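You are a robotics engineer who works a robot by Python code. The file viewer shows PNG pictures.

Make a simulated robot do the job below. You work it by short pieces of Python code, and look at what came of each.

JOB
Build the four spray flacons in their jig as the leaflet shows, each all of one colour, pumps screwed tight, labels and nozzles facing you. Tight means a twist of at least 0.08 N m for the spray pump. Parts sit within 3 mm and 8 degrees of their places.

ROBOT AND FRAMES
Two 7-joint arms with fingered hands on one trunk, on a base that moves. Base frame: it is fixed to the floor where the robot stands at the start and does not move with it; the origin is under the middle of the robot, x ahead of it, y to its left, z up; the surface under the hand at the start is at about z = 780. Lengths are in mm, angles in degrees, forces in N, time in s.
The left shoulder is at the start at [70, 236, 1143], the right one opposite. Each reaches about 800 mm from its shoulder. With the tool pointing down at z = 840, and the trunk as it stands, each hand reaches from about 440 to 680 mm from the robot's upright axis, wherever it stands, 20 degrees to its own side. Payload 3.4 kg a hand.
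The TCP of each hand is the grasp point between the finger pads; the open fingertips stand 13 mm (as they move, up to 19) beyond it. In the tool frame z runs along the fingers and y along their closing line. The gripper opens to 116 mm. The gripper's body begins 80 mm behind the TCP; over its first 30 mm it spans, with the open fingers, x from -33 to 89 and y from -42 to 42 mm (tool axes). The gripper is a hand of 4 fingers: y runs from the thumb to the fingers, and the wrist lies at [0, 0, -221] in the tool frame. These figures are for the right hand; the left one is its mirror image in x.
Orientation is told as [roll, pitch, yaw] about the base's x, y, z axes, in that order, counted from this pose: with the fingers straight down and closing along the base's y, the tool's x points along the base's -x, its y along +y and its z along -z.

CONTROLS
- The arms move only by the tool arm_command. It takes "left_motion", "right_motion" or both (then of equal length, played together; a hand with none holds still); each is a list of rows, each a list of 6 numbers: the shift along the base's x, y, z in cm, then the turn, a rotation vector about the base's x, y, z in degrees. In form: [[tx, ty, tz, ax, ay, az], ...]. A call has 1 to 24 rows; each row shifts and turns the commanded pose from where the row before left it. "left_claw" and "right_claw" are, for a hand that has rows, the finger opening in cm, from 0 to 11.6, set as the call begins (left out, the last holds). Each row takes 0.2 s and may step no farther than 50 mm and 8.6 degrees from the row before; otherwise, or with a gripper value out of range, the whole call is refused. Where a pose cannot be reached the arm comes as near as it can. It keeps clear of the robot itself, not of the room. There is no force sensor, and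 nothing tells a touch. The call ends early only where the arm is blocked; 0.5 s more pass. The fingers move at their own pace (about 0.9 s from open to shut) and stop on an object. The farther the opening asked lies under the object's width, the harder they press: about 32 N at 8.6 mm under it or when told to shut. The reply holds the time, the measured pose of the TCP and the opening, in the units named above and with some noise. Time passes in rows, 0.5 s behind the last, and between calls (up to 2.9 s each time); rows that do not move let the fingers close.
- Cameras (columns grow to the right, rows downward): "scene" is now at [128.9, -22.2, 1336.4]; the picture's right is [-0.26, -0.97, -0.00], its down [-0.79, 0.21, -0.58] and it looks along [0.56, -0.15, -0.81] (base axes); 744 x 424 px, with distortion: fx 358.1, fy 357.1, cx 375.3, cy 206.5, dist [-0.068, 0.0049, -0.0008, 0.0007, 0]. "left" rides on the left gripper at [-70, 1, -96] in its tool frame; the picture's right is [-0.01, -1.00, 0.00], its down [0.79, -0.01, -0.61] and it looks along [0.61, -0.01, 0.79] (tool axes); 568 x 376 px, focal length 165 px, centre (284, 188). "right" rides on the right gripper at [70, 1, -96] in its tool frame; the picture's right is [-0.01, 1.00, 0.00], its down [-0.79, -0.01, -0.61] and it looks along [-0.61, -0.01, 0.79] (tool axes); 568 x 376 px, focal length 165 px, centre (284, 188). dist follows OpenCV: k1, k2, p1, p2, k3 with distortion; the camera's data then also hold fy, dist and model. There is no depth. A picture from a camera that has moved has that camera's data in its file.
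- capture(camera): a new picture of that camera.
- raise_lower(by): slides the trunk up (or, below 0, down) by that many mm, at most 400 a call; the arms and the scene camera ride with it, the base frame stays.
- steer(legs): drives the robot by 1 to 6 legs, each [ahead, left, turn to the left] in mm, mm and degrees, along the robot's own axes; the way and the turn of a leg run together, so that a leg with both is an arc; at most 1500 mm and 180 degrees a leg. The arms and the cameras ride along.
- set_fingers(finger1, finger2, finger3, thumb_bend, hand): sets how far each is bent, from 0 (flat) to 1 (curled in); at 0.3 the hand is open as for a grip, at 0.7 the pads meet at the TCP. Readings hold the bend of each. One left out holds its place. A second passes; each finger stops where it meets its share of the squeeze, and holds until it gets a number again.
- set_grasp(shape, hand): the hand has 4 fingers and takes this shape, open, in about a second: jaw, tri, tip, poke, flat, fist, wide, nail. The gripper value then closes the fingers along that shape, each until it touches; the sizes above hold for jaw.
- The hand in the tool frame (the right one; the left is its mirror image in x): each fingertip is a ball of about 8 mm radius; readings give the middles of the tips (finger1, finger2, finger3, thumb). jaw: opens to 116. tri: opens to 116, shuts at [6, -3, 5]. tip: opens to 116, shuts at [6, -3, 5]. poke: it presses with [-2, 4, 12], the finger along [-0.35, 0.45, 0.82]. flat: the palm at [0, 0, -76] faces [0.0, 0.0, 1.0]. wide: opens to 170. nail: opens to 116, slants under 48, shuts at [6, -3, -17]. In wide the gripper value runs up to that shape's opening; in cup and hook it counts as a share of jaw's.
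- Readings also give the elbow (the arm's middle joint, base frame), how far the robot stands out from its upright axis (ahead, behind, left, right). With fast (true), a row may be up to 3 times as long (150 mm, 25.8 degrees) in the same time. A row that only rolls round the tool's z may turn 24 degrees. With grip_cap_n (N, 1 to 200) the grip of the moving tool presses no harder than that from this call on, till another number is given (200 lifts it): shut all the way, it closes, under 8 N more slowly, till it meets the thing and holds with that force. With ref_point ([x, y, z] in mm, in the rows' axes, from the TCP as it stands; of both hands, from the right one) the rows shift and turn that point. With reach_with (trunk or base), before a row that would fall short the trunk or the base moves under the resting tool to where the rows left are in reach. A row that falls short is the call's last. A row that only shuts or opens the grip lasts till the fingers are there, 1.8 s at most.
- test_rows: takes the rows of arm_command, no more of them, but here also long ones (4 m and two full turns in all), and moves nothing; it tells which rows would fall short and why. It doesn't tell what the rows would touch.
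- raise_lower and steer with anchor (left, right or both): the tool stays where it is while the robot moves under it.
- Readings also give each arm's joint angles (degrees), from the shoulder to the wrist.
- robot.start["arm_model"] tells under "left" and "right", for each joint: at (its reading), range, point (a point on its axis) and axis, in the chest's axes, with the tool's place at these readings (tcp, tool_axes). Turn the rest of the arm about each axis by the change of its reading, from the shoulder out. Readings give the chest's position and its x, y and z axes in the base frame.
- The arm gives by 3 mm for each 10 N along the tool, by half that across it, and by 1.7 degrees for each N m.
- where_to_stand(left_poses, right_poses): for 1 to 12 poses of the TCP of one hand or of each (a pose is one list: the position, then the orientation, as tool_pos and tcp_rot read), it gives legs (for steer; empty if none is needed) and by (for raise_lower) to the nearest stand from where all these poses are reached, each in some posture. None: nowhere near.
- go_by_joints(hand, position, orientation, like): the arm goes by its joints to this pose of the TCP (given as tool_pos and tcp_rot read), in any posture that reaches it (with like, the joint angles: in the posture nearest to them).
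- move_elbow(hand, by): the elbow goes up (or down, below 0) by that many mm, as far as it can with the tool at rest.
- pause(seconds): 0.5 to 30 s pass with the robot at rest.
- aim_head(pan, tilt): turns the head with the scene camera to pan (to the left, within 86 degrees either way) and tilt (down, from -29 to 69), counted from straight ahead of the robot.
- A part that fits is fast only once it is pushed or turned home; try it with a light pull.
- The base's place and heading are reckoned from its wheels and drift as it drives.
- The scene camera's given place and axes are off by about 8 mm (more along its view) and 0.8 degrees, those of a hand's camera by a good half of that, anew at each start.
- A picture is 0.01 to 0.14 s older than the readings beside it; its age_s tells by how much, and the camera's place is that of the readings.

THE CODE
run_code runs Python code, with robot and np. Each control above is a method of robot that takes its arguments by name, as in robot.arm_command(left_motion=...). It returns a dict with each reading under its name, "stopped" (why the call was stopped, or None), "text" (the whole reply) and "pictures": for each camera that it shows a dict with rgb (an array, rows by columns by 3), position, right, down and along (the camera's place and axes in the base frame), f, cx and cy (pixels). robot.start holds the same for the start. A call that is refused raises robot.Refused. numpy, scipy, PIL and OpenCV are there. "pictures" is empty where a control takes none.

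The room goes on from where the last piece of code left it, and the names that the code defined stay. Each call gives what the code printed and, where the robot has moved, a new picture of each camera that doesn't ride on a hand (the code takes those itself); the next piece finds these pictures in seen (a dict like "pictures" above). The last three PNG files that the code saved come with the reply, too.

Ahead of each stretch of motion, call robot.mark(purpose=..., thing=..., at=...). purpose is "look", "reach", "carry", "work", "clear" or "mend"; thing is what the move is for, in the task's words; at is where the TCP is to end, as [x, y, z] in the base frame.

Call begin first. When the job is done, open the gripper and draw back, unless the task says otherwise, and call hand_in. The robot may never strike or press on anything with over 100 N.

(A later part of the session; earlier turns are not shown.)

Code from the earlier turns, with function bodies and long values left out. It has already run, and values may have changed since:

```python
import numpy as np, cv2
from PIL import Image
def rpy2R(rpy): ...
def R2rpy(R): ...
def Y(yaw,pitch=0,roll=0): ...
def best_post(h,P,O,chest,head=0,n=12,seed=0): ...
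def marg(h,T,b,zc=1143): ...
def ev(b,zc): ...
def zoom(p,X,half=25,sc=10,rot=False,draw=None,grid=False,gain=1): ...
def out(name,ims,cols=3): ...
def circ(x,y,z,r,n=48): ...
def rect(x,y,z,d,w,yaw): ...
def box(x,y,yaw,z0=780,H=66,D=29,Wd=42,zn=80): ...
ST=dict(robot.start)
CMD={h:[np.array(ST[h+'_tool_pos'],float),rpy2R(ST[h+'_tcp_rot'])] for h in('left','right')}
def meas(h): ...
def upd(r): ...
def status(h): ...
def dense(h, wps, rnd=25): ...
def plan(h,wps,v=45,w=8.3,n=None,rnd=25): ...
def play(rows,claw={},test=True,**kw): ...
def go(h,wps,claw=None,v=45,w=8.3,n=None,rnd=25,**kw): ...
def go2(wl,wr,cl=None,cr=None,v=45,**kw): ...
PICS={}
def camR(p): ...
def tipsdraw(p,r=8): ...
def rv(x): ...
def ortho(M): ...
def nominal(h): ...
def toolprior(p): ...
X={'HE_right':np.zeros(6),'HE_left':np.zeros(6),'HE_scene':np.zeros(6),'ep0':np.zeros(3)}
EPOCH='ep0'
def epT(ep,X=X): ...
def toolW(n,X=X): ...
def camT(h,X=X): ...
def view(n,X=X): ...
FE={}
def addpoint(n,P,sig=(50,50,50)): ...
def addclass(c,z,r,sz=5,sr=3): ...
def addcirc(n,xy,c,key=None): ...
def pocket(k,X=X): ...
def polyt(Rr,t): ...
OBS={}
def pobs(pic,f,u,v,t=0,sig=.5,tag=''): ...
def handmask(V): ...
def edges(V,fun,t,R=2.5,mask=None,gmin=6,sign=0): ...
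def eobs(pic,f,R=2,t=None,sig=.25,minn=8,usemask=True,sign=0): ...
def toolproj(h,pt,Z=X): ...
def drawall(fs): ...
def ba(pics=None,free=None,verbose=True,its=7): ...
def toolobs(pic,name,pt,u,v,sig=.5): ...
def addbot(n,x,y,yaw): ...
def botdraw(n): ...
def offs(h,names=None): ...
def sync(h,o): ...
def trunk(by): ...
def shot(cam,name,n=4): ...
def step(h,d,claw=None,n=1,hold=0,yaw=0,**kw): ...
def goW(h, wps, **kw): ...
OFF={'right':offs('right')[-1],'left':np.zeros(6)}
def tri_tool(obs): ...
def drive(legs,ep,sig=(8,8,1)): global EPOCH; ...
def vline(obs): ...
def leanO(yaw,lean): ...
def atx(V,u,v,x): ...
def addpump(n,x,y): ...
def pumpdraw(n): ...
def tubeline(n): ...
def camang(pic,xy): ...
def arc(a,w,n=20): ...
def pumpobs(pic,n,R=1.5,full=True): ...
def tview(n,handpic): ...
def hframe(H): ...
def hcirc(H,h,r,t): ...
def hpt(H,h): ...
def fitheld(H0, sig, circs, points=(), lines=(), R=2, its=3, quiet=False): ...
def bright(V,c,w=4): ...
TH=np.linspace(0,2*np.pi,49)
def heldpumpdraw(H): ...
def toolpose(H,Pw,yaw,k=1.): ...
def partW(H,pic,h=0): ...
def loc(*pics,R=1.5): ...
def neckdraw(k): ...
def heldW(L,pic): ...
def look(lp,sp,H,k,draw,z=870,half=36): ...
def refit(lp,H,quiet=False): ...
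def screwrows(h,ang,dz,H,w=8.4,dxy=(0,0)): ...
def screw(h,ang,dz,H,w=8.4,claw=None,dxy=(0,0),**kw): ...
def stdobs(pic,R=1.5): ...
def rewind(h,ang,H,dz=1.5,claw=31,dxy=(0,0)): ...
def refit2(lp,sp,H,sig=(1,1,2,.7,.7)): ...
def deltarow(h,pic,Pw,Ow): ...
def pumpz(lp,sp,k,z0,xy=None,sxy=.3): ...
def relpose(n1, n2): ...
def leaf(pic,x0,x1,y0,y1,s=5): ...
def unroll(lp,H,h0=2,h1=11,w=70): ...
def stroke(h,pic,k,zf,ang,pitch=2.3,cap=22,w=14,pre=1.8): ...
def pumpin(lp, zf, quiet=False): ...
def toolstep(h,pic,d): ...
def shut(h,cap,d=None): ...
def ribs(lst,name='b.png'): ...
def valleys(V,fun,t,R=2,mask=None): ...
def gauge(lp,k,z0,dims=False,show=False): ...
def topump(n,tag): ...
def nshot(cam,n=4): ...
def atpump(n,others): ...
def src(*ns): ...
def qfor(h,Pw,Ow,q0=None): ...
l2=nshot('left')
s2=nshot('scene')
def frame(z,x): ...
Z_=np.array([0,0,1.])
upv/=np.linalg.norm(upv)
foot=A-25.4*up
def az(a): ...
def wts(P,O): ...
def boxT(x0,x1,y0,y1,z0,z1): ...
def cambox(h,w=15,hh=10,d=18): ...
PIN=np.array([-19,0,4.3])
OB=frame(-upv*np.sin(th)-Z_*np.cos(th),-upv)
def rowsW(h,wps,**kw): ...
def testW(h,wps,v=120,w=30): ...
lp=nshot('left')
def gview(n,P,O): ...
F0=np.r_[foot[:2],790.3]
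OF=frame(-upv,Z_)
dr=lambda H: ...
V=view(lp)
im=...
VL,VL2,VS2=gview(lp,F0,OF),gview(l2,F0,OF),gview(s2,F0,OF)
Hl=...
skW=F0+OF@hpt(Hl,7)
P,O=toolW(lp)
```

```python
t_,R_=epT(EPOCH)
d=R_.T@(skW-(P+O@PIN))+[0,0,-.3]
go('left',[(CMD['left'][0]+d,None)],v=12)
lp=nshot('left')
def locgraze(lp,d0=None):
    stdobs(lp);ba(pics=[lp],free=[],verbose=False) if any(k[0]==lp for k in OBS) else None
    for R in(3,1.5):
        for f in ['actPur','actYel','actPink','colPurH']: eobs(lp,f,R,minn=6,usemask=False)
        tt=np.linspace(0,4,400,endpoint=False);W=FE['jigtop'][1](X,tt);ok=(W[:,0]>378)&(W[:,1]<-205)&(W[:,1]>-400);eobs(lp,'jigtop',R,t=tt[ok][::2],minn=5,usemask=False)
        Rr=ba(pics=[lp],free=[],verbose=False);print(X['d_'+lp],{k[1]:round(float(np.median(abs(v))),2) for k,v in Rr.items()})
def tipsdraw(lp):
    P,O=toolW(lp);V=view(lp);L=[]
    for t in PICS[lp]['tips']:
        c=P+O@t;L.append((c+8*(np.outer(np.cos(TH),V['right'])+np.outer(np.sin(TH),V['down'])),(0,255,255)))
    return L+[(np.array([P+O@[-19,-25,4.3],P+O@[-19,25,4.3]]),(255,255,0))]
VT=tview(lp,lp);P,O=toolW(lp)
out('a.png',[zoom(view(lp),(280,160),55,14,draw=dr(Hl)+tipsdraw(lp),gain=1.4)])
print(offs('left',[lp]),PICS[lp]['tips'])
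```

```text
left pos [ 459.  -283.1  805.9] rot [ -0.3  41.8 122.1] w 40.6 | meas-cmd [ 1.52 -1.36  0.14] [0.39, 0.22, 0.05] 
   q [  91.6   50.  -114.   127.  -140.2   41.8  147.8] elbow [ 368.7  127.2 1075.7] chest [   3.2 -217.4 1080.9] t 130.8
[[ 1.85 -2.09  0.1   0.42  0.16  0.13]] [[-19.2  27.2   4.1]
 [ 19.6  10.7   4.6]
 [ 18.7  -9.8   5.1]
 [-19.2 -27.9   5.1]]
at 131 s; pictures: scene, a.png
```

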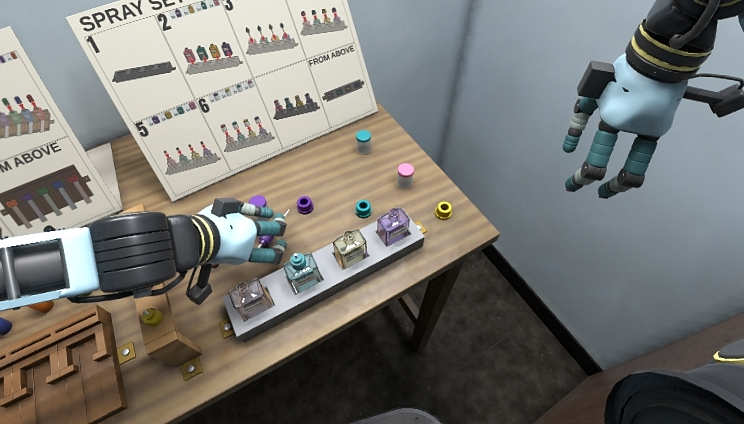

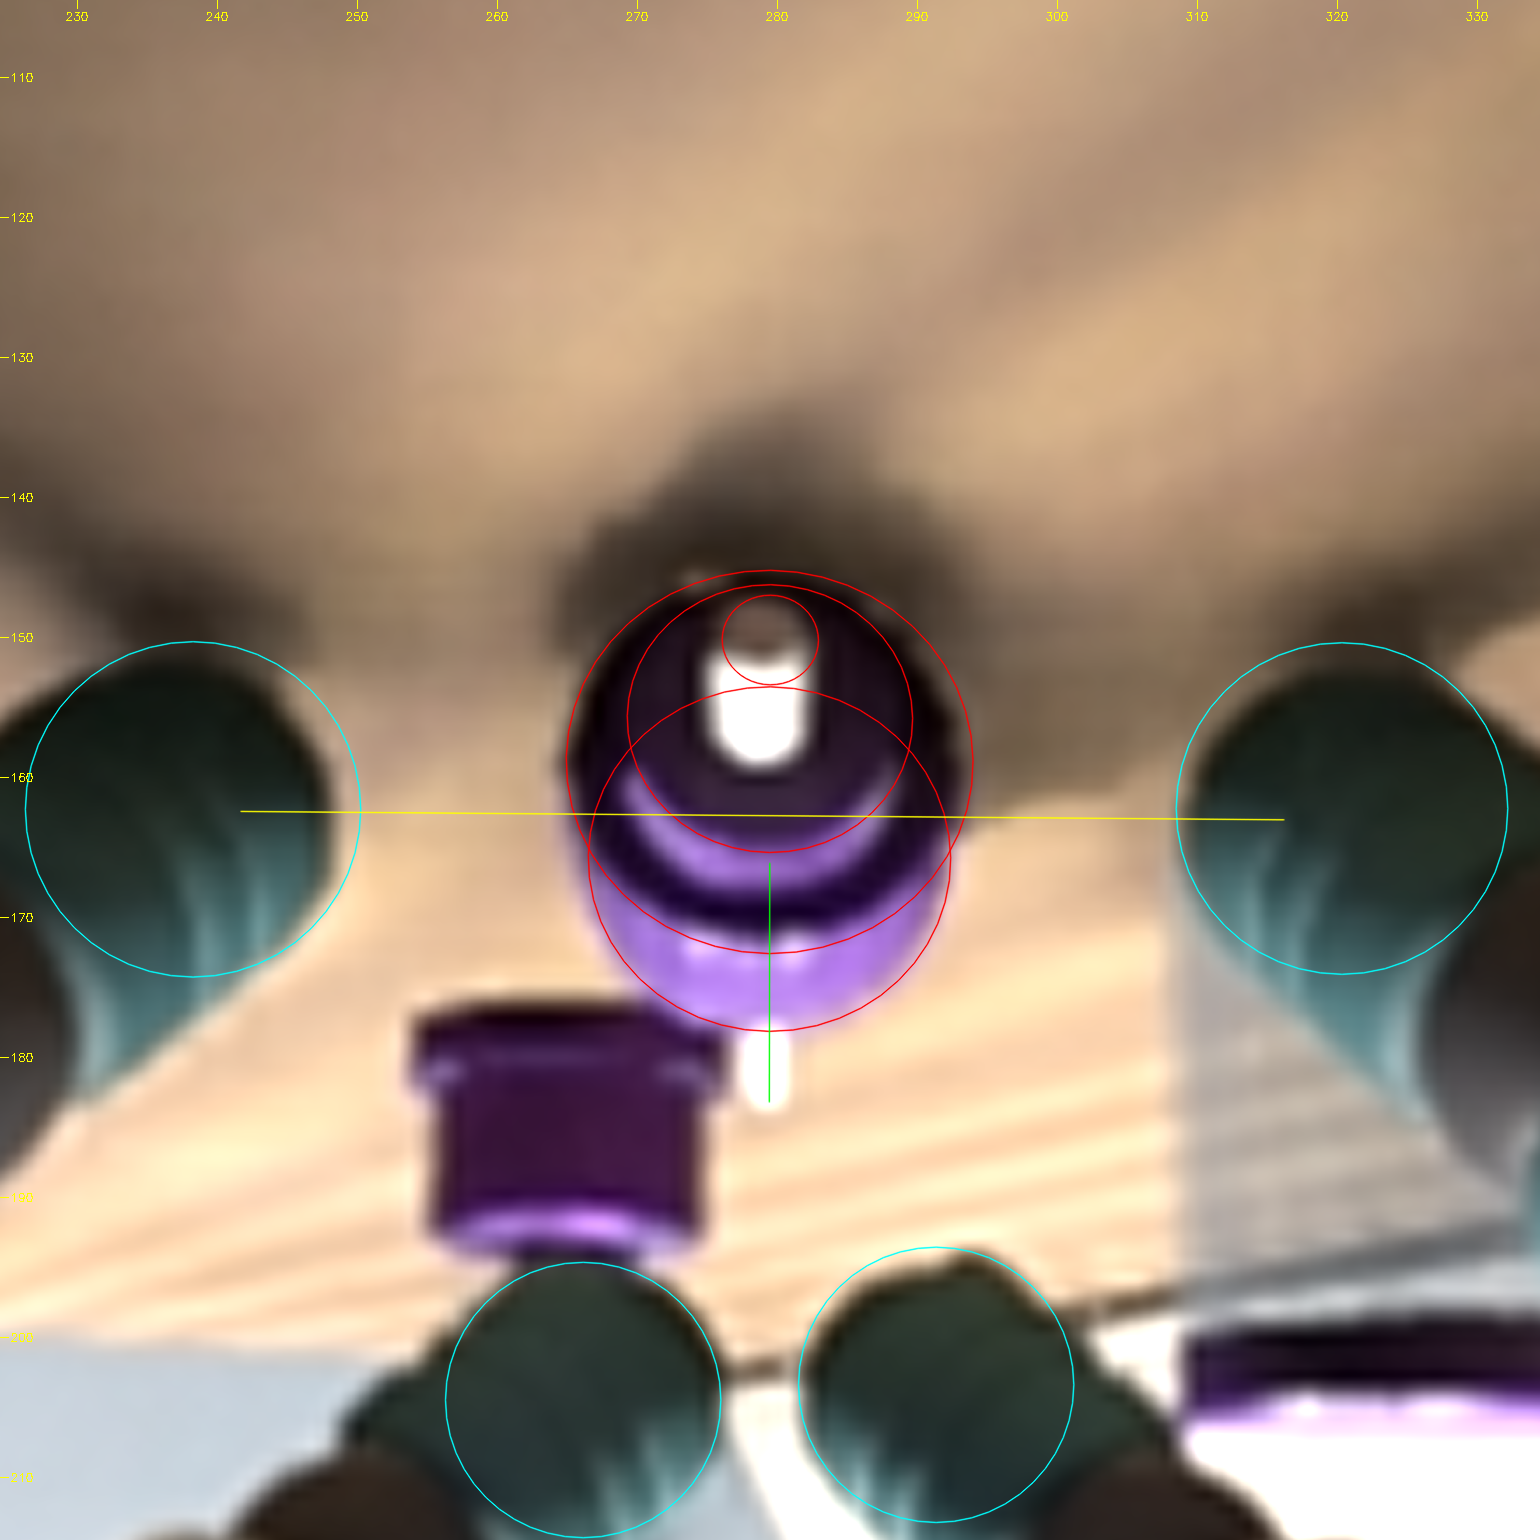

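```python
def pinch(h,cap,d=None):
    rows=[[float(x) for x in np.r_[np.array(d)/10,0,0,0]]] if d is not None and np.linalg.norm(d)>.25 else []
    r=play({h:rows+[[0.]*6]*(7-len(rows))},{h:0},grip_cap_n=cap);status(h);print('   tips',np.array(ST[h+'_fingertips']).round(1).tolist())
pinch('left',12,[0,0,-1.2])
lp=nshot('left')
out('a.png',[zoom(view(lp),(280,160),40,14,draw=tipsdraw(lp),gain=1.5)])
```

```text
left pos [ 458.  -282.7  806.1] rot [  0.   41.8 122.5] w 4.2 | meas-cmd [ 0.52 -0.96  1.54] [0.27, 0.41, 0.25] 
   q [  91.6   50.1 -114.   127.  -139.9   41.5  147.6] elbow [ 368.2  130.8 1074.4] chest [   2.8 -217.8 1080.5] t 132.7
   tips [[-18.9, 21.9, 4.4], [19.2, 5.1, 5.2], [19.1, -5.5, 4.9], [-18.3, -8.0, 3.7]]
at 133 s; pictures: scene, a.png
```

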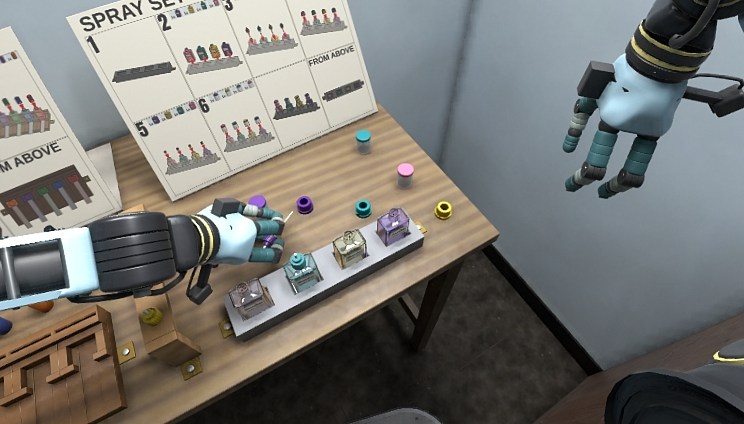

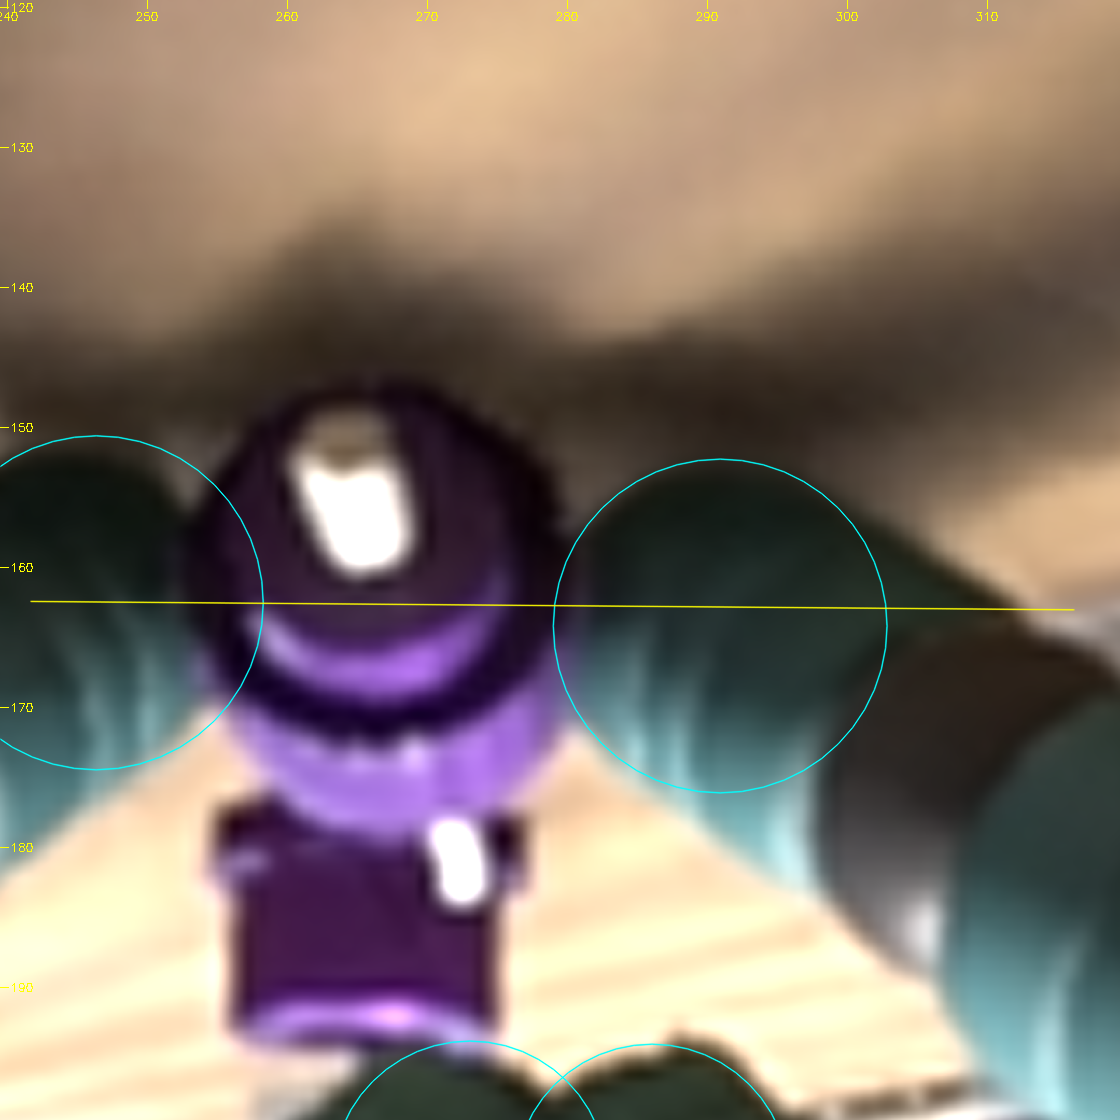

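```python
go('left',[(CMD['left'][0]+[0,0,24],None)],v=8);print(ST['left_fingertips'])
lp=nshot('left');sp=nshot('scene');loc(sp);locgraze(lp)
out('a.png',[zoom(view(lp),(280,160),40,12,draw=tipsdraw(lp),gain=1.5),zoom(view(sp),(270,220),40,12,gain=1.2)])
```

```text
left pos [ 458.9 -282.9  827.1] rot [ -0.3  41.8 122.2] w 3.2 | meas-cmd [ 1.42 -1.16 -1.46] [0.39, 0.22, 0.15] 
   q [  94.3   50.9 -113.   128.5 -135.9   42.9  145.8] elbow [ 367.9  133.7 1086.3] chest [   4.5 -218.1 1083.3] t 133.9
[[-18.8, 21.5, 5.4], [19.0, 6.0, 4.4], [18.6, -6.1, 4.7], [-18.2, -8.1, 5.0]]
S42 d [-0.1  -0.24  0.24 -0.01 -0.04  0.01] med 0.15 ['jigtop', 'capTeal', 'capPink', 'colPurH', 'colTealH', 'colYelH', 'actPink', 'actYel', 'actPur']
[ 0.33  0.13 -0.05  0.03 -0.05 -0.06] {'jigtop': 0.04, 'actPur': 0.68, 'actYel': 0.72, 'actPink': 0.32, 'colPurH': 1.7}
[ 0.31  0.11 -0.14  0.06 -0.02 -0.07] {'jigtop': 0.06, 'actPur': 0.56, 'actYel': 0.74, 'actPink': 0.37, 'colPurH': 0.79}
at 134 s; pictures: scene, a.png
```

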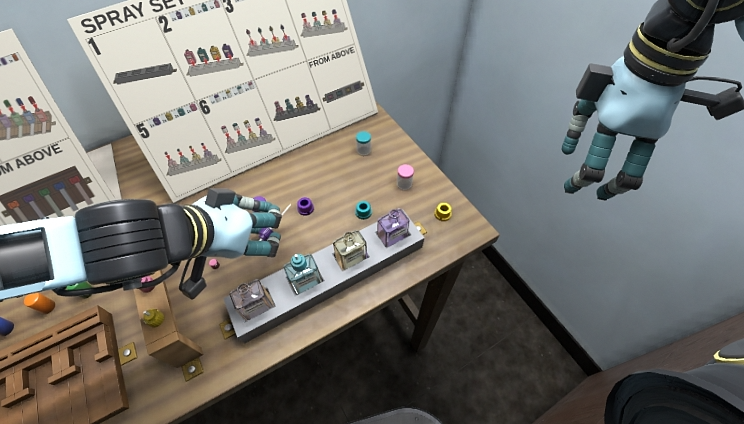

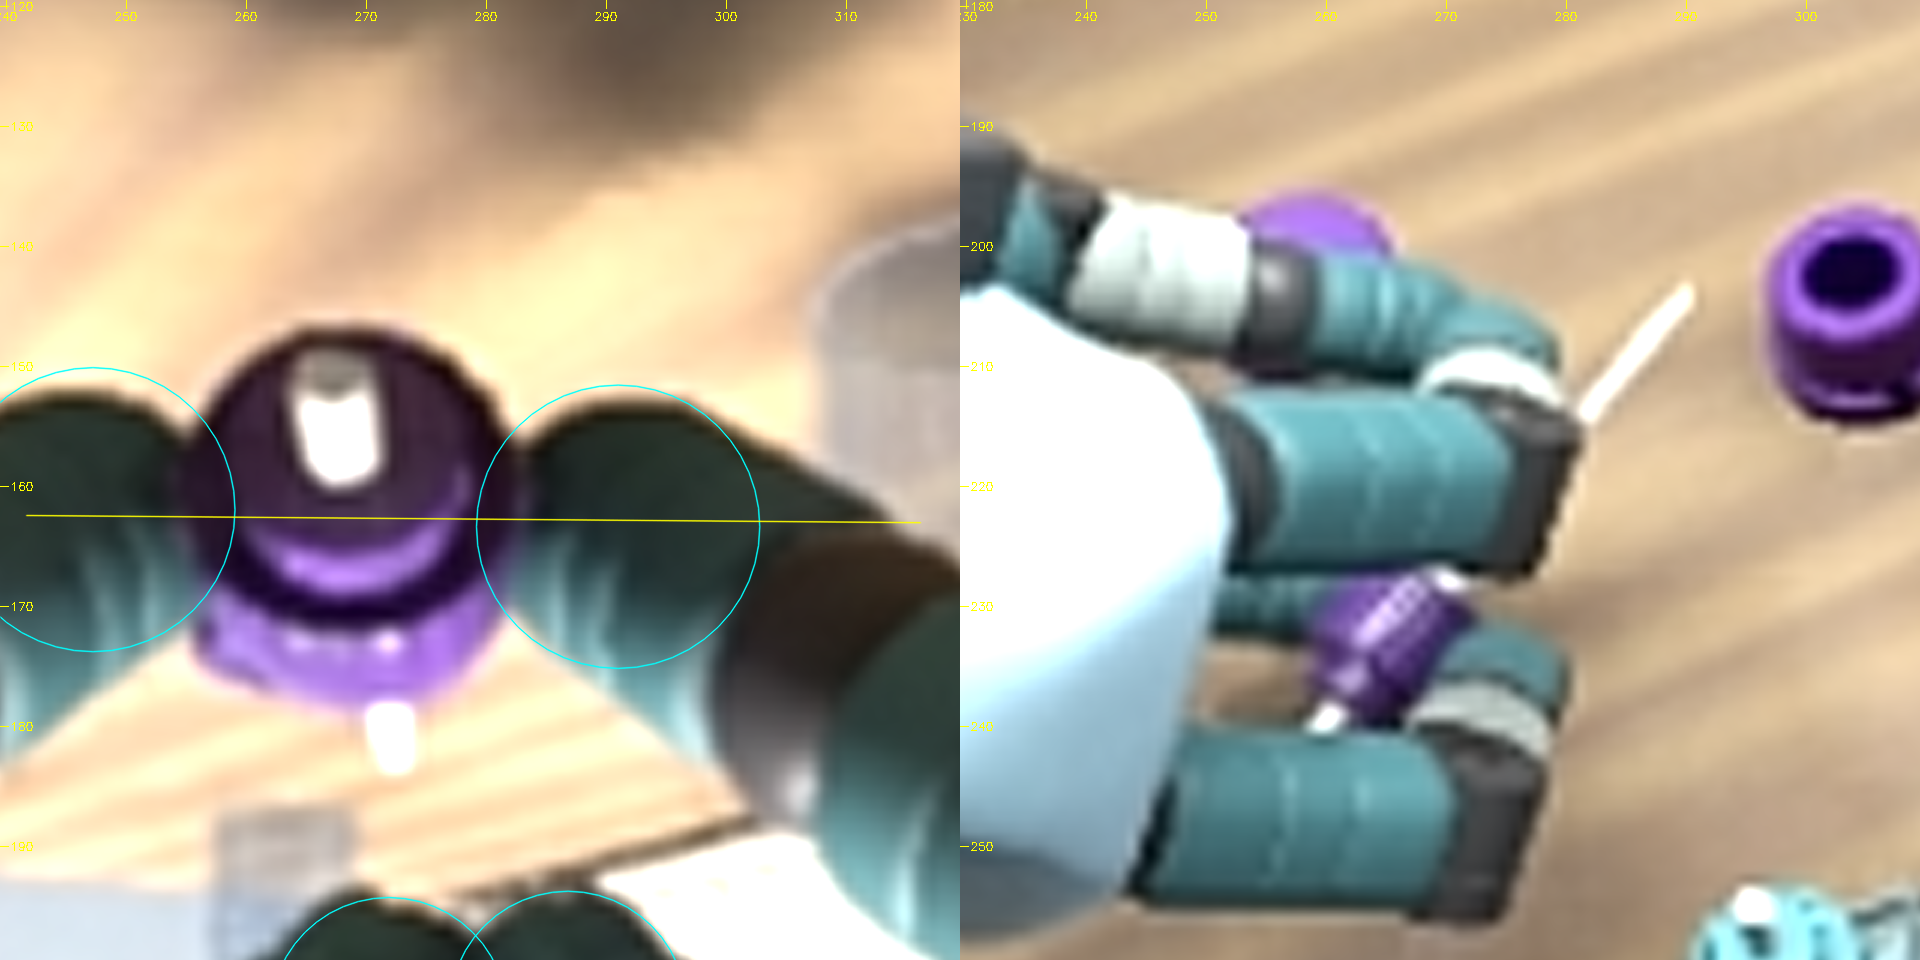

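```python
upT=OB.T@upv;GT=frame(-upT,OB.T@Z_);G0=PIN-7*upT   # part frame in the tool
def pv(n,hp):
    P,O=toolW(hp);return gview(n,P+O@G0,O@GT)
def drT(H,hp):
    P,O=toolW(hp);F=P+O@G0;R=O@GT
    return [(l[0]@R.T+F,l[1]) if isinstance(l,tuple) else l@R.T+F for l in heldpumpdraw(H)]
def pW(H,hp,h): 
    P,O=toolW(hp);return P+O@(G0+GT@hpt(H,h))
VL,VS=pv(lp,lp),pv(sp,lp)
Hl=fitheld(np.array([0.3,6.7,0,0,1.]),np.array([3,3,2,3,3]),[(VL,0,9.1,arc(0,40)),(VL,13,9.1,arc(np.pi,70)),(VL,13,9.1,arc(0,60)),(VL,17.7,6.1,arc(0,60))],[(VS,-53,290.2,203.5,.5),(VL,-53,272.1,182.6,.4),(VL,25.4,267.2,151,.7)],R=2)
out('a.png',[zoom(view(lp),(270,165),30,15,draw=drT(Hl,lp),gain=1.5),zoom(view(sp),(274,222),25,18,draw=drT(Hl,lp),gain=1.2)])
def posefor(Hl,Pf,u,lean=0):
    # tool pose that stands the held pump upright with its foot at Pf, hand toward azimuth u
    o,e1,e2,up_=hframe(Hl);o=G0+GT@o;up_=GT@up_
    side=-np.array([0,0,1.]);side=side-up_*(side@up_);side/=np.linalg.norm(side)
    Rt=np.stack([side,np.cross(up_,side),up_],1);Rw=np.stack([az(u),np.cross(Z_,az(u)),Z_],1)
    O=rv(lean*np.cross(az(u),Z_))@Rw@Rt.T;return np.array(Pf)-O@o,O
PI_,OI=posefor(Hl,[*pocket(3)[:2],923],168);print(PI_,R2rpy(OI),qfor('left',PI_,OI,[110,-15,-105,105,-112,88,35]))
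P,O=toolW(lp)
zm=O[:,2]+OI[:,2];OM=frame(zm,-np.cross(Z_,zm))
wps=[(P+[0,0,75],None),([455,-350,945],OM),(PI_+[8,4,8],OI),(PI_,None)]
testW('left',wps)
```

```text
held [-0.47  7.01  2.53 -2.24 -1.17] +- [0.21 0.12 0.58 0.44 0.36] med 0.36
[ 335.55 -444.44  920.79] [ -1.83 -50.23  -9.62] (array([ 114.13,  -18.93, -103.51,  102.26, -113.55,   92.92,   37.27]), np.float64(0.0009200578805129508))
7
every row is in reach
left fingertips at the last pose, as now bent (base frame): [[356.0, -427.0, 931.0], [329.0, -438.0, 902.0], [327.0, -450.0, 902.0], [350.0, -457.0, 931.0]]
at 134 s; pictures: scene, a.png
```

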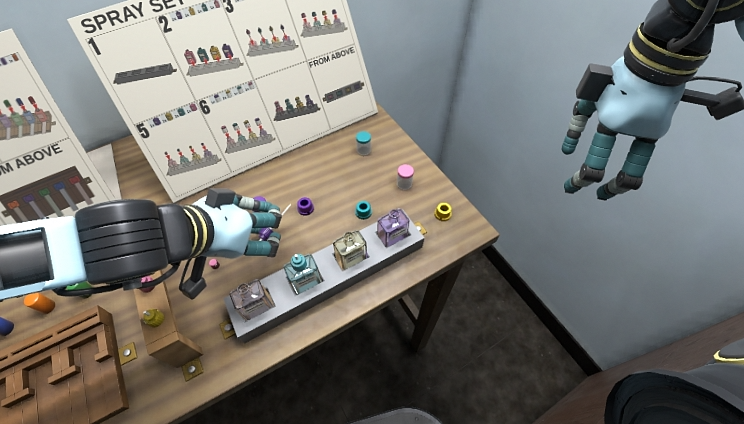

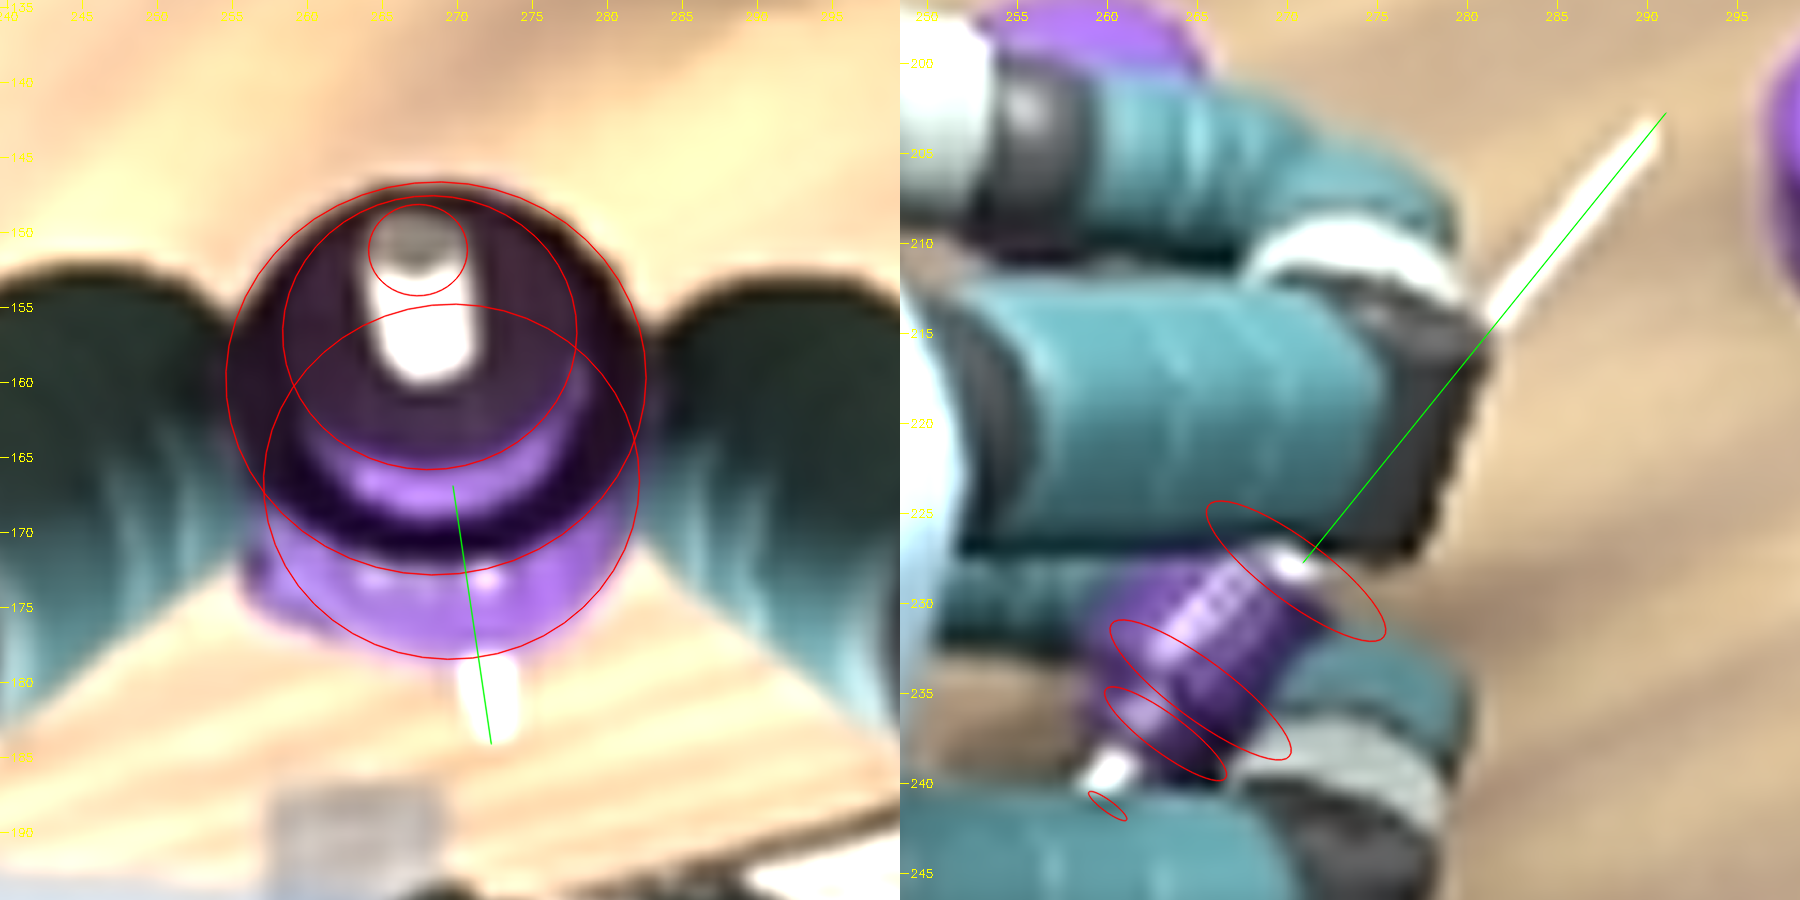

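```python
Hl=fitheld(np.array([0.,6.8,0,-1.5,-1.5]),np.array([3,3,.6,3,3]),[(VL,0,9.1,arc(0,40)),(VL,13,9.1,arc(np.pi,70))],[(VS,-53,290.2,203.5,.5),(VL,-53,272.1,182.6,.4),(VL,25.4,267.2,151,.5)],[(VS,13,25.4,260.2,239.2,.5)],R=1.5)
PI_,OI=posefor(Hl,[*pocket(3)[:2],923],168)
wps=[(P+[0,0,75],None),([455,-350,945],OM),(PI_+[8,4,8],OI),(PI_,None)]
OFF['left']=np.array([1.4,-.8,0,0.2,.3,0])
robot.mark(purpose='mend',thing='purple spray pump, stood upright into its bottle',at=[float(x) for x in PI_])
goW('left',wps,v=30);print(ST['left_fingertips'])
lp=nshot('left');sp=nshot('scene');rp=nshot('right');loc(lp,sp,rp)
out('a.png',[zoom(view(lp),(272,170),36,9,draw=drT(Hl,lp)+neckdraw(3),gain=1.3),zoom(view(sp),(*pocket(3)[:2],885),36,9,draw=drT(Hl,lp)+neckdraw(3),gain=1.2),zoom(view(rp),(*pocket(3)[:2],885),27,12,draw=drT(Hl,lp)+neckdraw(3),gain=1.2)])
print(pW(Hl,lp,0),pW(Hl,lp,-53),offs('left',[lp]))
```

```text
held [ 0.03  6.83  0.91 -0.47 -1.26] +- [0.2  0.12 0.57 0.44 0.38] med 0.36
left pos [ 336.3 -444.9  919.5] rot [ -2.6 -49.   -8.8] w 4.1 | meas-cmd [ 0.96 -0.57 -0.19] [-0.34, -0.16, -0.08] 
   q [ 111.3  -16.7 -101.8  103.4 -115.4   94.9   36.3] elbow [ 334.5 -170.6 1169.5] chest [   2.9 -218.7 1081.5] t 139.4
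[[-18.9, 21.9, 3.7], [19.0, 6.0, 4.4], [18.6, -6.1, 4.7], [-18.4, -8.6, 4.4]]
L46 d [ 0.96 -0.26  0.6   0.05 -0.08 -0.04] med 0.20 ['jigtop', 'capTeal', 'capPink', 'colPurH', 'colTealH', 'actPink', 'actYel', 'actPur']
S43 d [ 0.03 -0.16 -0.01 -0.03 -0.04  0.02] med 0.19 ['jigtop', 'capTeal', 'colPurH', 'colYelH', 'actPink', 'actYel', 'actPur']
R21 d [ 0.07 -0.16 -0.05 -0.01  0.01 -0.03] med 0.17 ['jigtop', 'capPink']
[ 353.39 -440.93  923.58] [ 353.88 -441.34  870.58] [[ 1.93 -1.11  0.45 -0.25 -0.24 -0.02]]
at 139 s; pictures: scene, a.png
```

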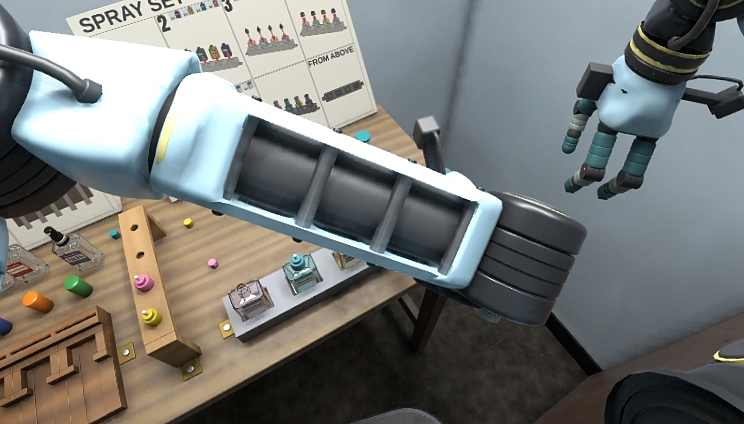

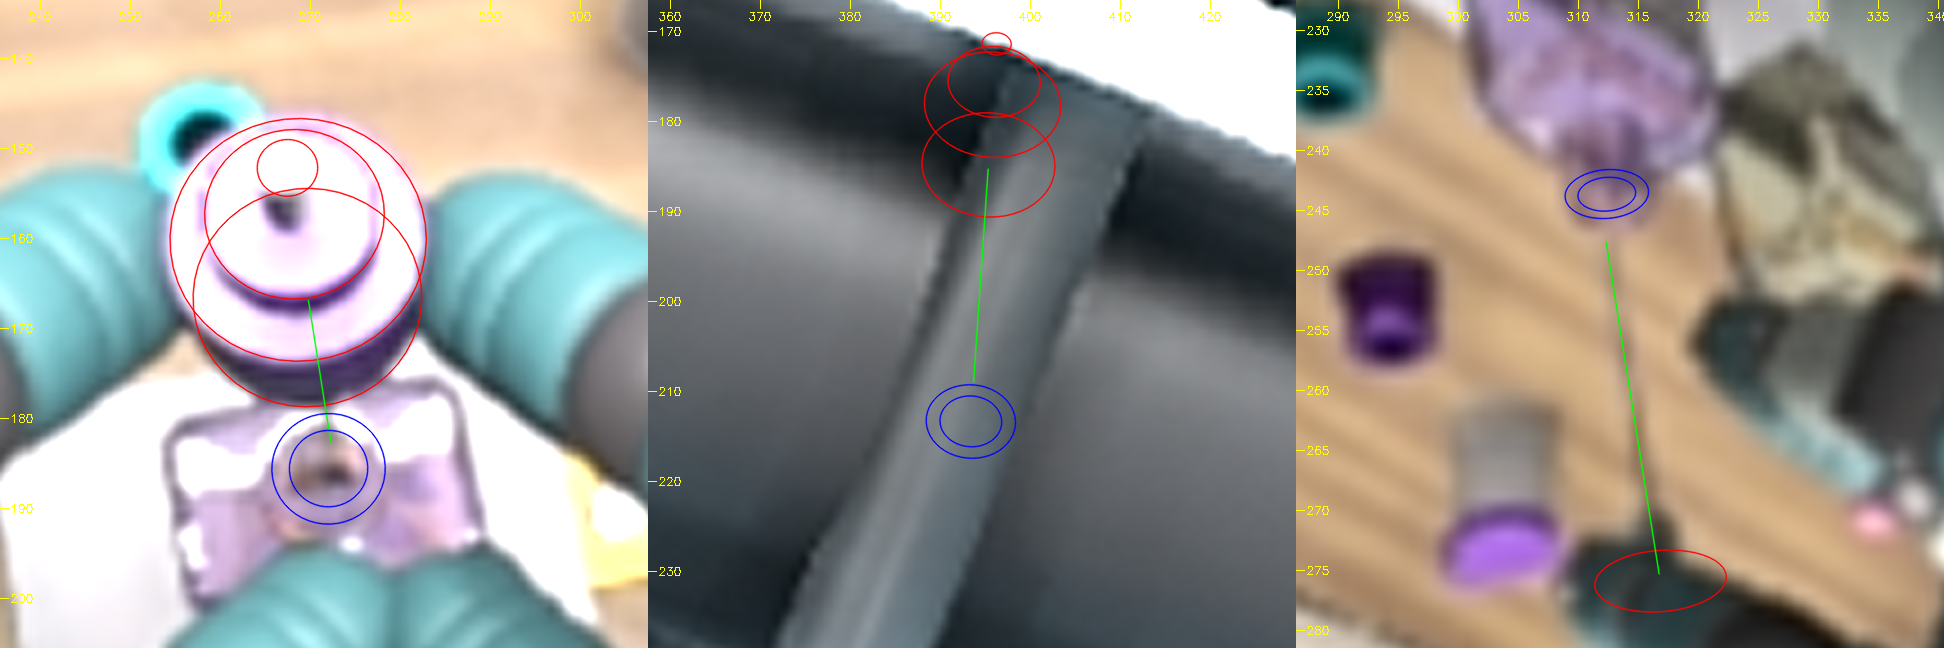

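```python
def shiftW(h,d,**kw):
    t,R=epT(EPOCH);return go(h,[(CMD[h][0]+R.T@np.array(d,float),None)],**kw)
f=pW(Hl,lp,-10);shiftW('left',[*(pocket(3)[:2]-f[:2]),877-pW(Hl,lp,0)[2]],v=14)
lp=nshot('left');rp=nshot('right');loc(lp,rp)
out('a.png',[zoom(view(lp),(272,170),40,12,draw=drT(Hl,lp)+neckdraw(3),gain=1.),zoom(view(rp),(*pocket(3)[:2],865),30,16,draw=drT(Hl,lp)+neckdraw(3),gain=1.2)])
print(pW(Hl,lp,0),pW(Hl,lp,-11),offs('left',[lp]),pocket(3))
```

```text
left pos [ 336.7 -445.1  872.9] rot [ -2.8 -48.9  -8.6] w 3.9 | meas-cmd [ 1.95 -1.14 -0.21] [-0.46, -0.04, -0.03] 
   q [ 107.4  -19.5 -108.2  102.3 -119.2   92.    40.7] elbow [ 333.  -180.3 1149.4] chest [   2.9 -218.7 1081.6] t 140.8
L47 d [ 1.36 -0.59  0.73 -0.01 -0.13  0.04] med 0.24 ['jigtop', 'capTeal', 'capPink', 'colPurH', 'colTealH', 'colYelH', 'actPink']
R22 d [ 0.12 -0.19 -0.05 -0.02  0.   -0.03] med 0.20 ['jigtop', 'capPink']
[ 354.06 -440.97  876.4 ] [ 354.16 -441.1   865.4 ] [[ 3.19 -1.54 -0.13 -0.48 -0.21  0.01]] [ 352.89 -440.64  811.  ]
at 141 s; pictures: scene, a.png
```

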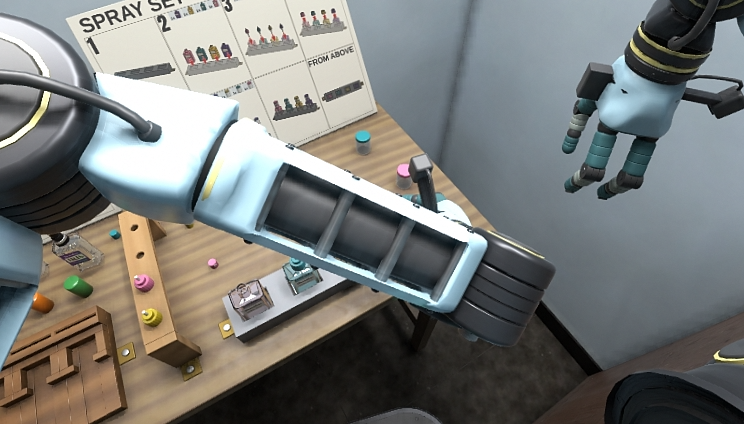

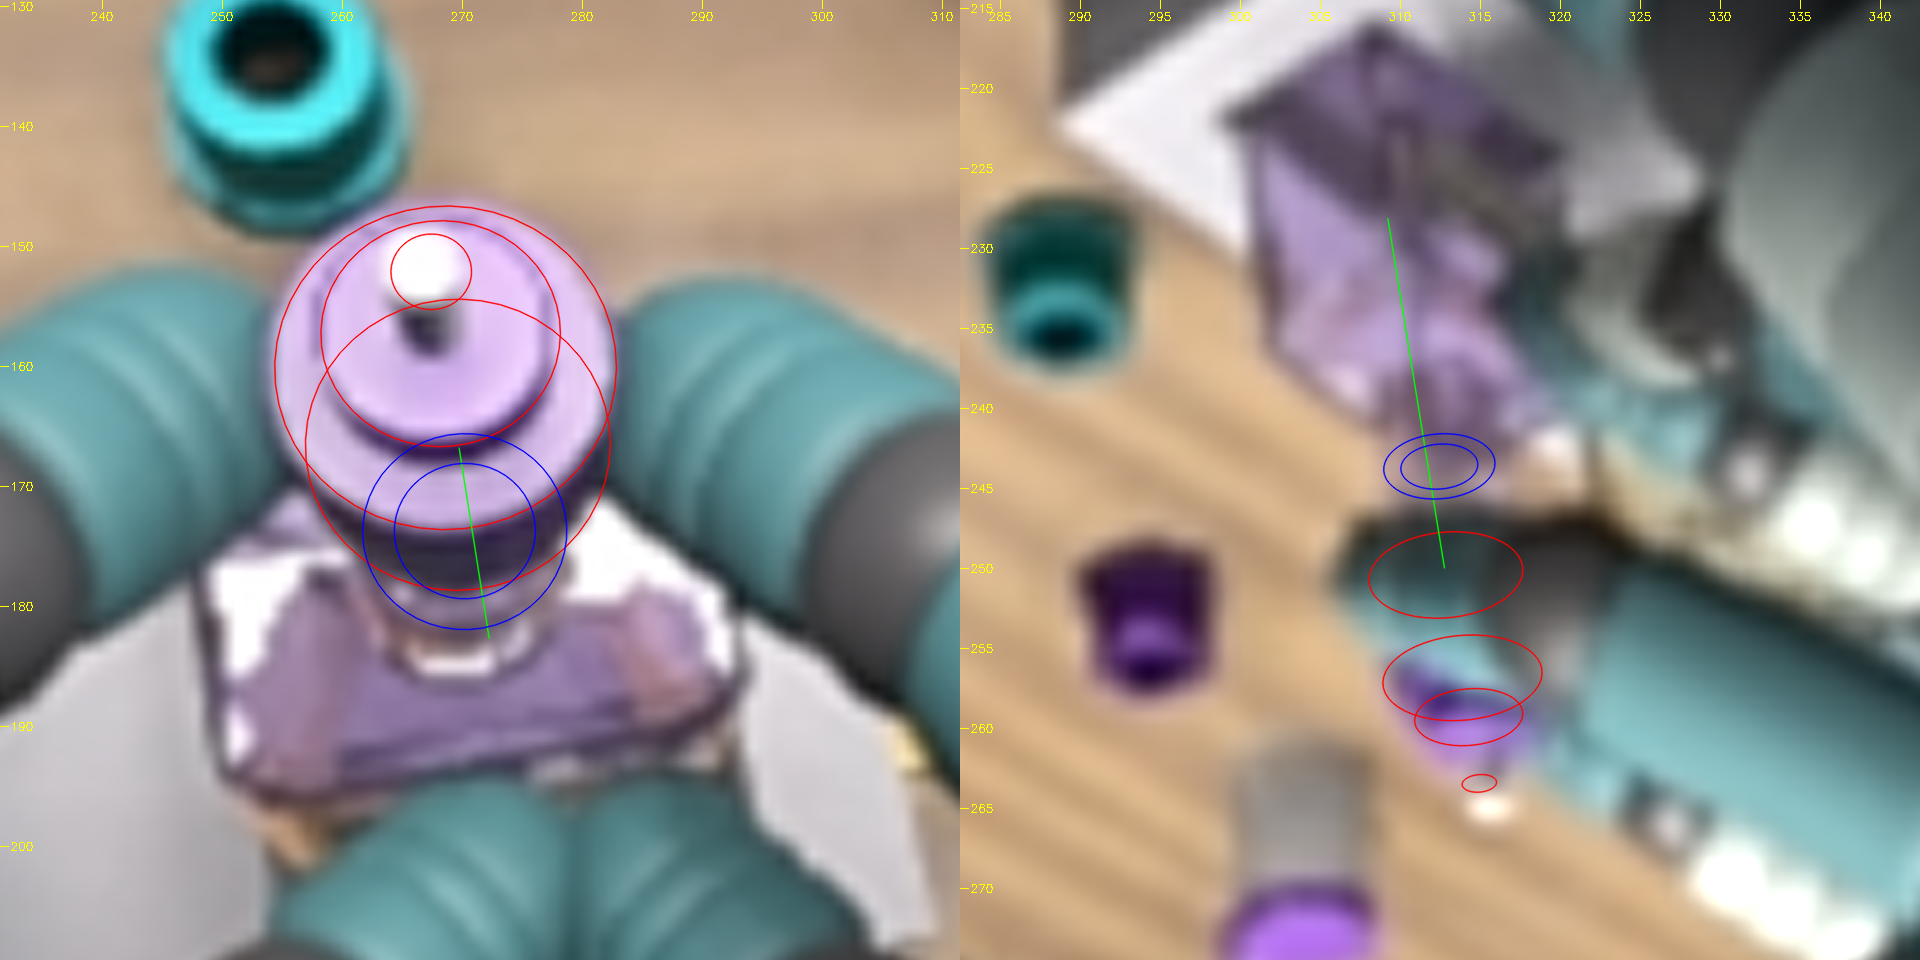

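```python
t_,R_=epT(EPOCH);C0=CMD['left'][0].copy()
go('left',[(C0+R_.T@[-1.3,.4,-2],None),(C0+R_.T@[-1.3,.4,-15.5],None)],v=4.5,rnd=1)
lp=nshot('left');rp=nshot('right');loc(lp,rp)
out('a.png',[zoom(view(lp),(272,170),40,12,draw=drT(Hl,lp)+neckdraw(3),gain=1.),zoom(view(rp),(*pocket(3)[:2],865),30,16,draw=drT(Hl,lp)+neckdraw(3),gain=1.2)])
print(pW(Hl,lp,0),pW(Hl,lp,-11),offs('left',[lp]),pocket(3),ST['left_fingertips'])
```

```text
left pos [ 334.4 -443.2  857.3] rot [ -2.7 -49.1  -8.8] w 3.9 | meas-cmd [ 0.96  0.37 -0.31] [-0.42, -0.25, -0.16] 
   q [ 106.   -20.7 -110.3  101.7 -120.3   91.4   42.3] elbow [ 328.6 -183.2 1141.5] chest [   2.8 -218.6 1081.6] t 142.1
L48 d [ 0.47 -0.91  0.03 -0.03 -0.04  0.04] med 0.19 ['jigtop', 'capPink', 'colPurH', 'colTealH', 'colYelH']
R23 d [ 0.12 -0.16 -0.04  0.    0.   -0.05] med 0.18 ['jigtop', 'capPink']
[ 350.97 -440.25  861.01] [ 351.07 -440.37  850.01] [[ 1.4  -1.2  -0.03 -0.42 -0.25 -0.05]] [ 352.89 -440.64  811.  ] [[-18.5, 21.2, 5.1], [19.0, 6.0, 4.4], [18.6, -6.1, 4.7], [-18.4, -8.6, 4.4]]
at 142 s; pictures: scene, a.png
```

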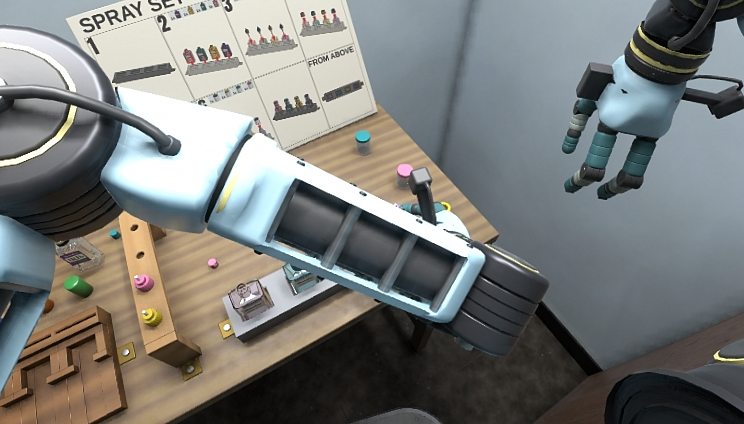

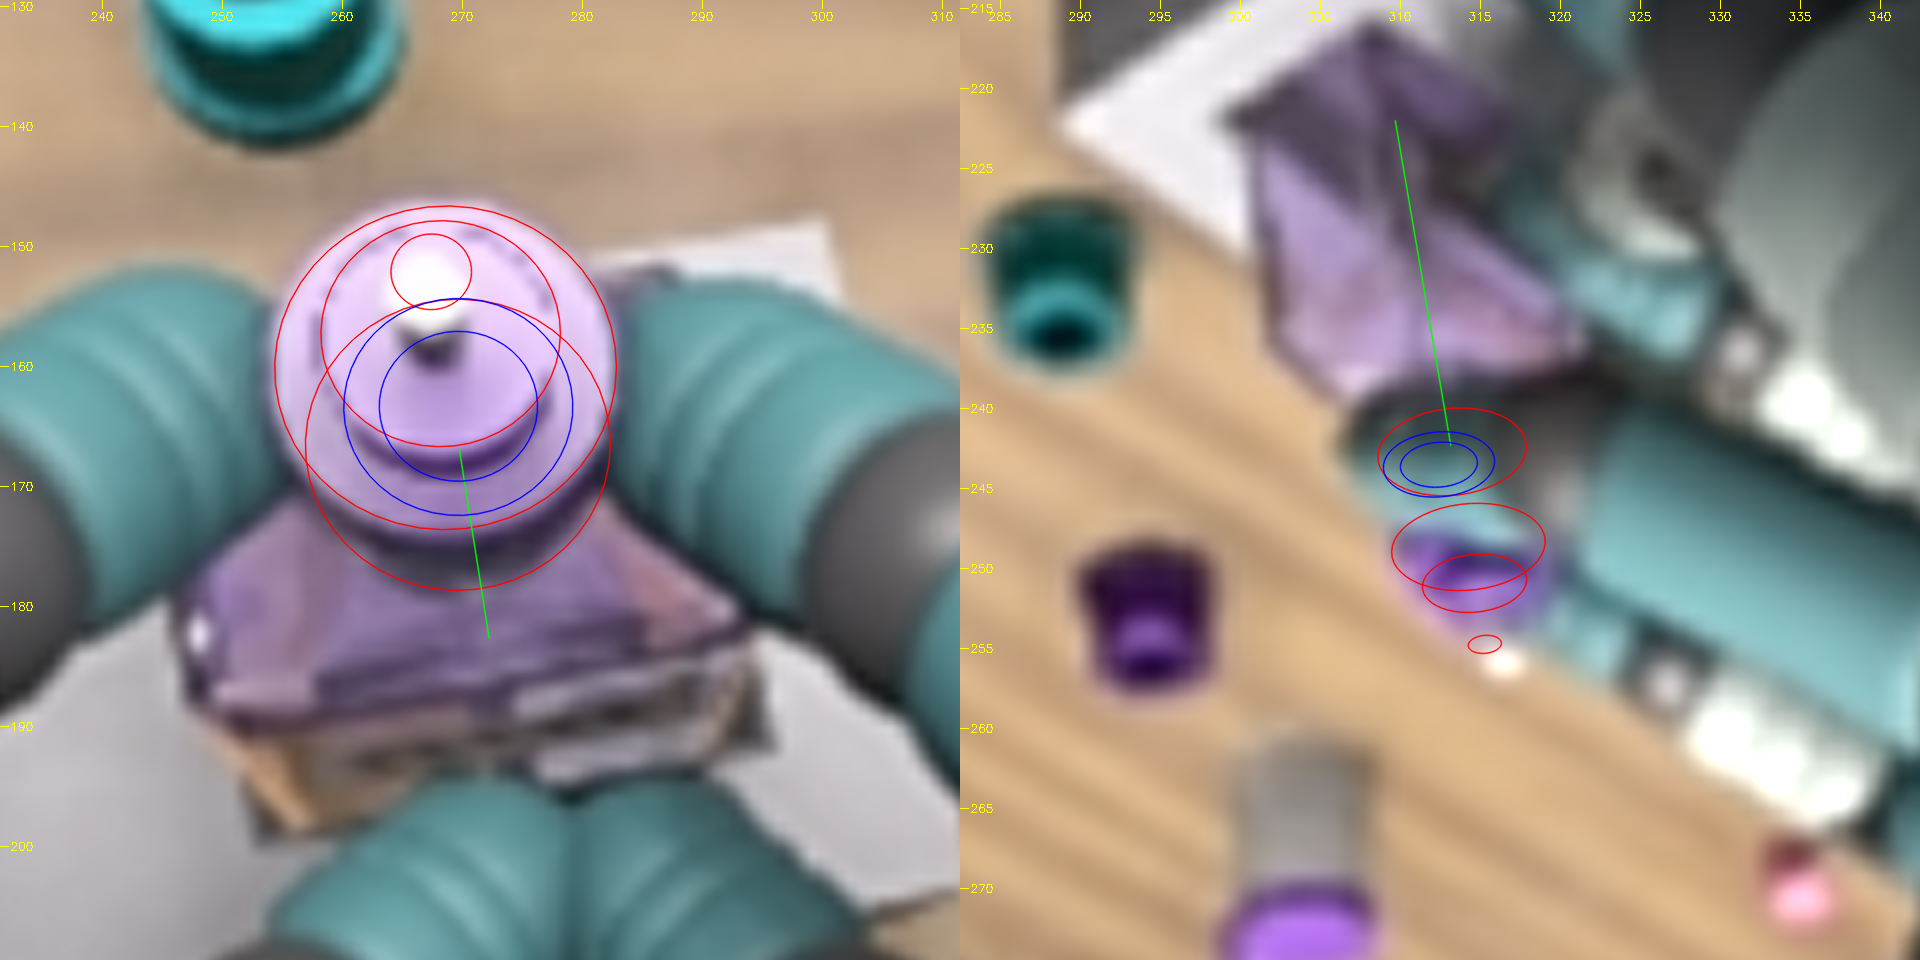

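```python
P,O=toolW(lp);t_,R_=epT(EPOCH)
c=np.r_[pocket(3)[:2],869.5]
robot.mark(purpose='mend',thing='purple spray pump, gripped anew from above',at=[370,-448.5,872.5])
play({'left':[[.12,0,0,0,0,0],[0.]*6]},{'left':42})
OFF['left']=np.array([1.6,-1.2,0,0.1,.2,0])
wps=[]
for a,yw,yy in[(-40,-8,3),(-27,-4,0),(-13,6,0),(0,25,0),(0,50,0),(0,75,0),(0,100,0),(0,125,0),(0,155,0)]:
    Ow=Y(yw,a);wps.append((c+[0,0,1.0 if yw<120 else 0]-Ow@[-18.7,yy,3],Ow))
goW('left',wps,v=45,w=16,rnd=2,fast=True)
lp=nshot('left');sp=nshot('scene');loc(lp,sp)
x,im=gauge(lp,3,860.5,show=True);print(x,offs('left',[lp]))
H=pumpin(lp,x[3])
out('a.png',[im,zoom(view(lp),(279,160),36,8,draw=heldW(heldpumpdraw(H),lp)),zoom(view(sp),(*pocket(3)[:2],865),24,12,draw=heldW(heldpumpdraw(H),lp))])
```

```text
left pos [ 370.5 -449.7  871.9] rot [ -0.2   0.  155.5] w 41.5 | meas-cmd [ 1.53 -1.79 -0.6 ] [0.28, 0.12, 0.28] 
   q [ 93.3  -8.6 -91.5  72.1 -86.3  89.1 161.1] elbow [ 369.4 -141.9 1101.7] chest [   2.6 -219.6 1082.9] t 146.5
L49 d [ 0.89  0.62 -0.33  0.04 -0.02 -0.04] med 0.17 ['jigtop', 'capPink', 'colTealH']
S44 d [ 0.08 -0.18  0.15 -0.03 -0.03  0.03] med 0.15 ['jigtop', 'capTeal', 'capPink', 'colPurH', 'colTealH', 'colYelH', 'actPink', 'actYel', 'actPur']
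[ 352.77 -440.65   -1.24  861.98   25.6    37.2 ] [[ 1.18 -1.32 -0.57  0.28  0.2   0.22]]
L49 pump at pinch height [-18.57  -0.18   0.94] tilt [0.37 0.77] rib 4.3 (1.5) tips [[-18.4, 30.4, 4.7], [-18.2, -28.9, 4.3]] yaw 155.2 z 871.9
at 147 s; pictures: scene, a.png
```

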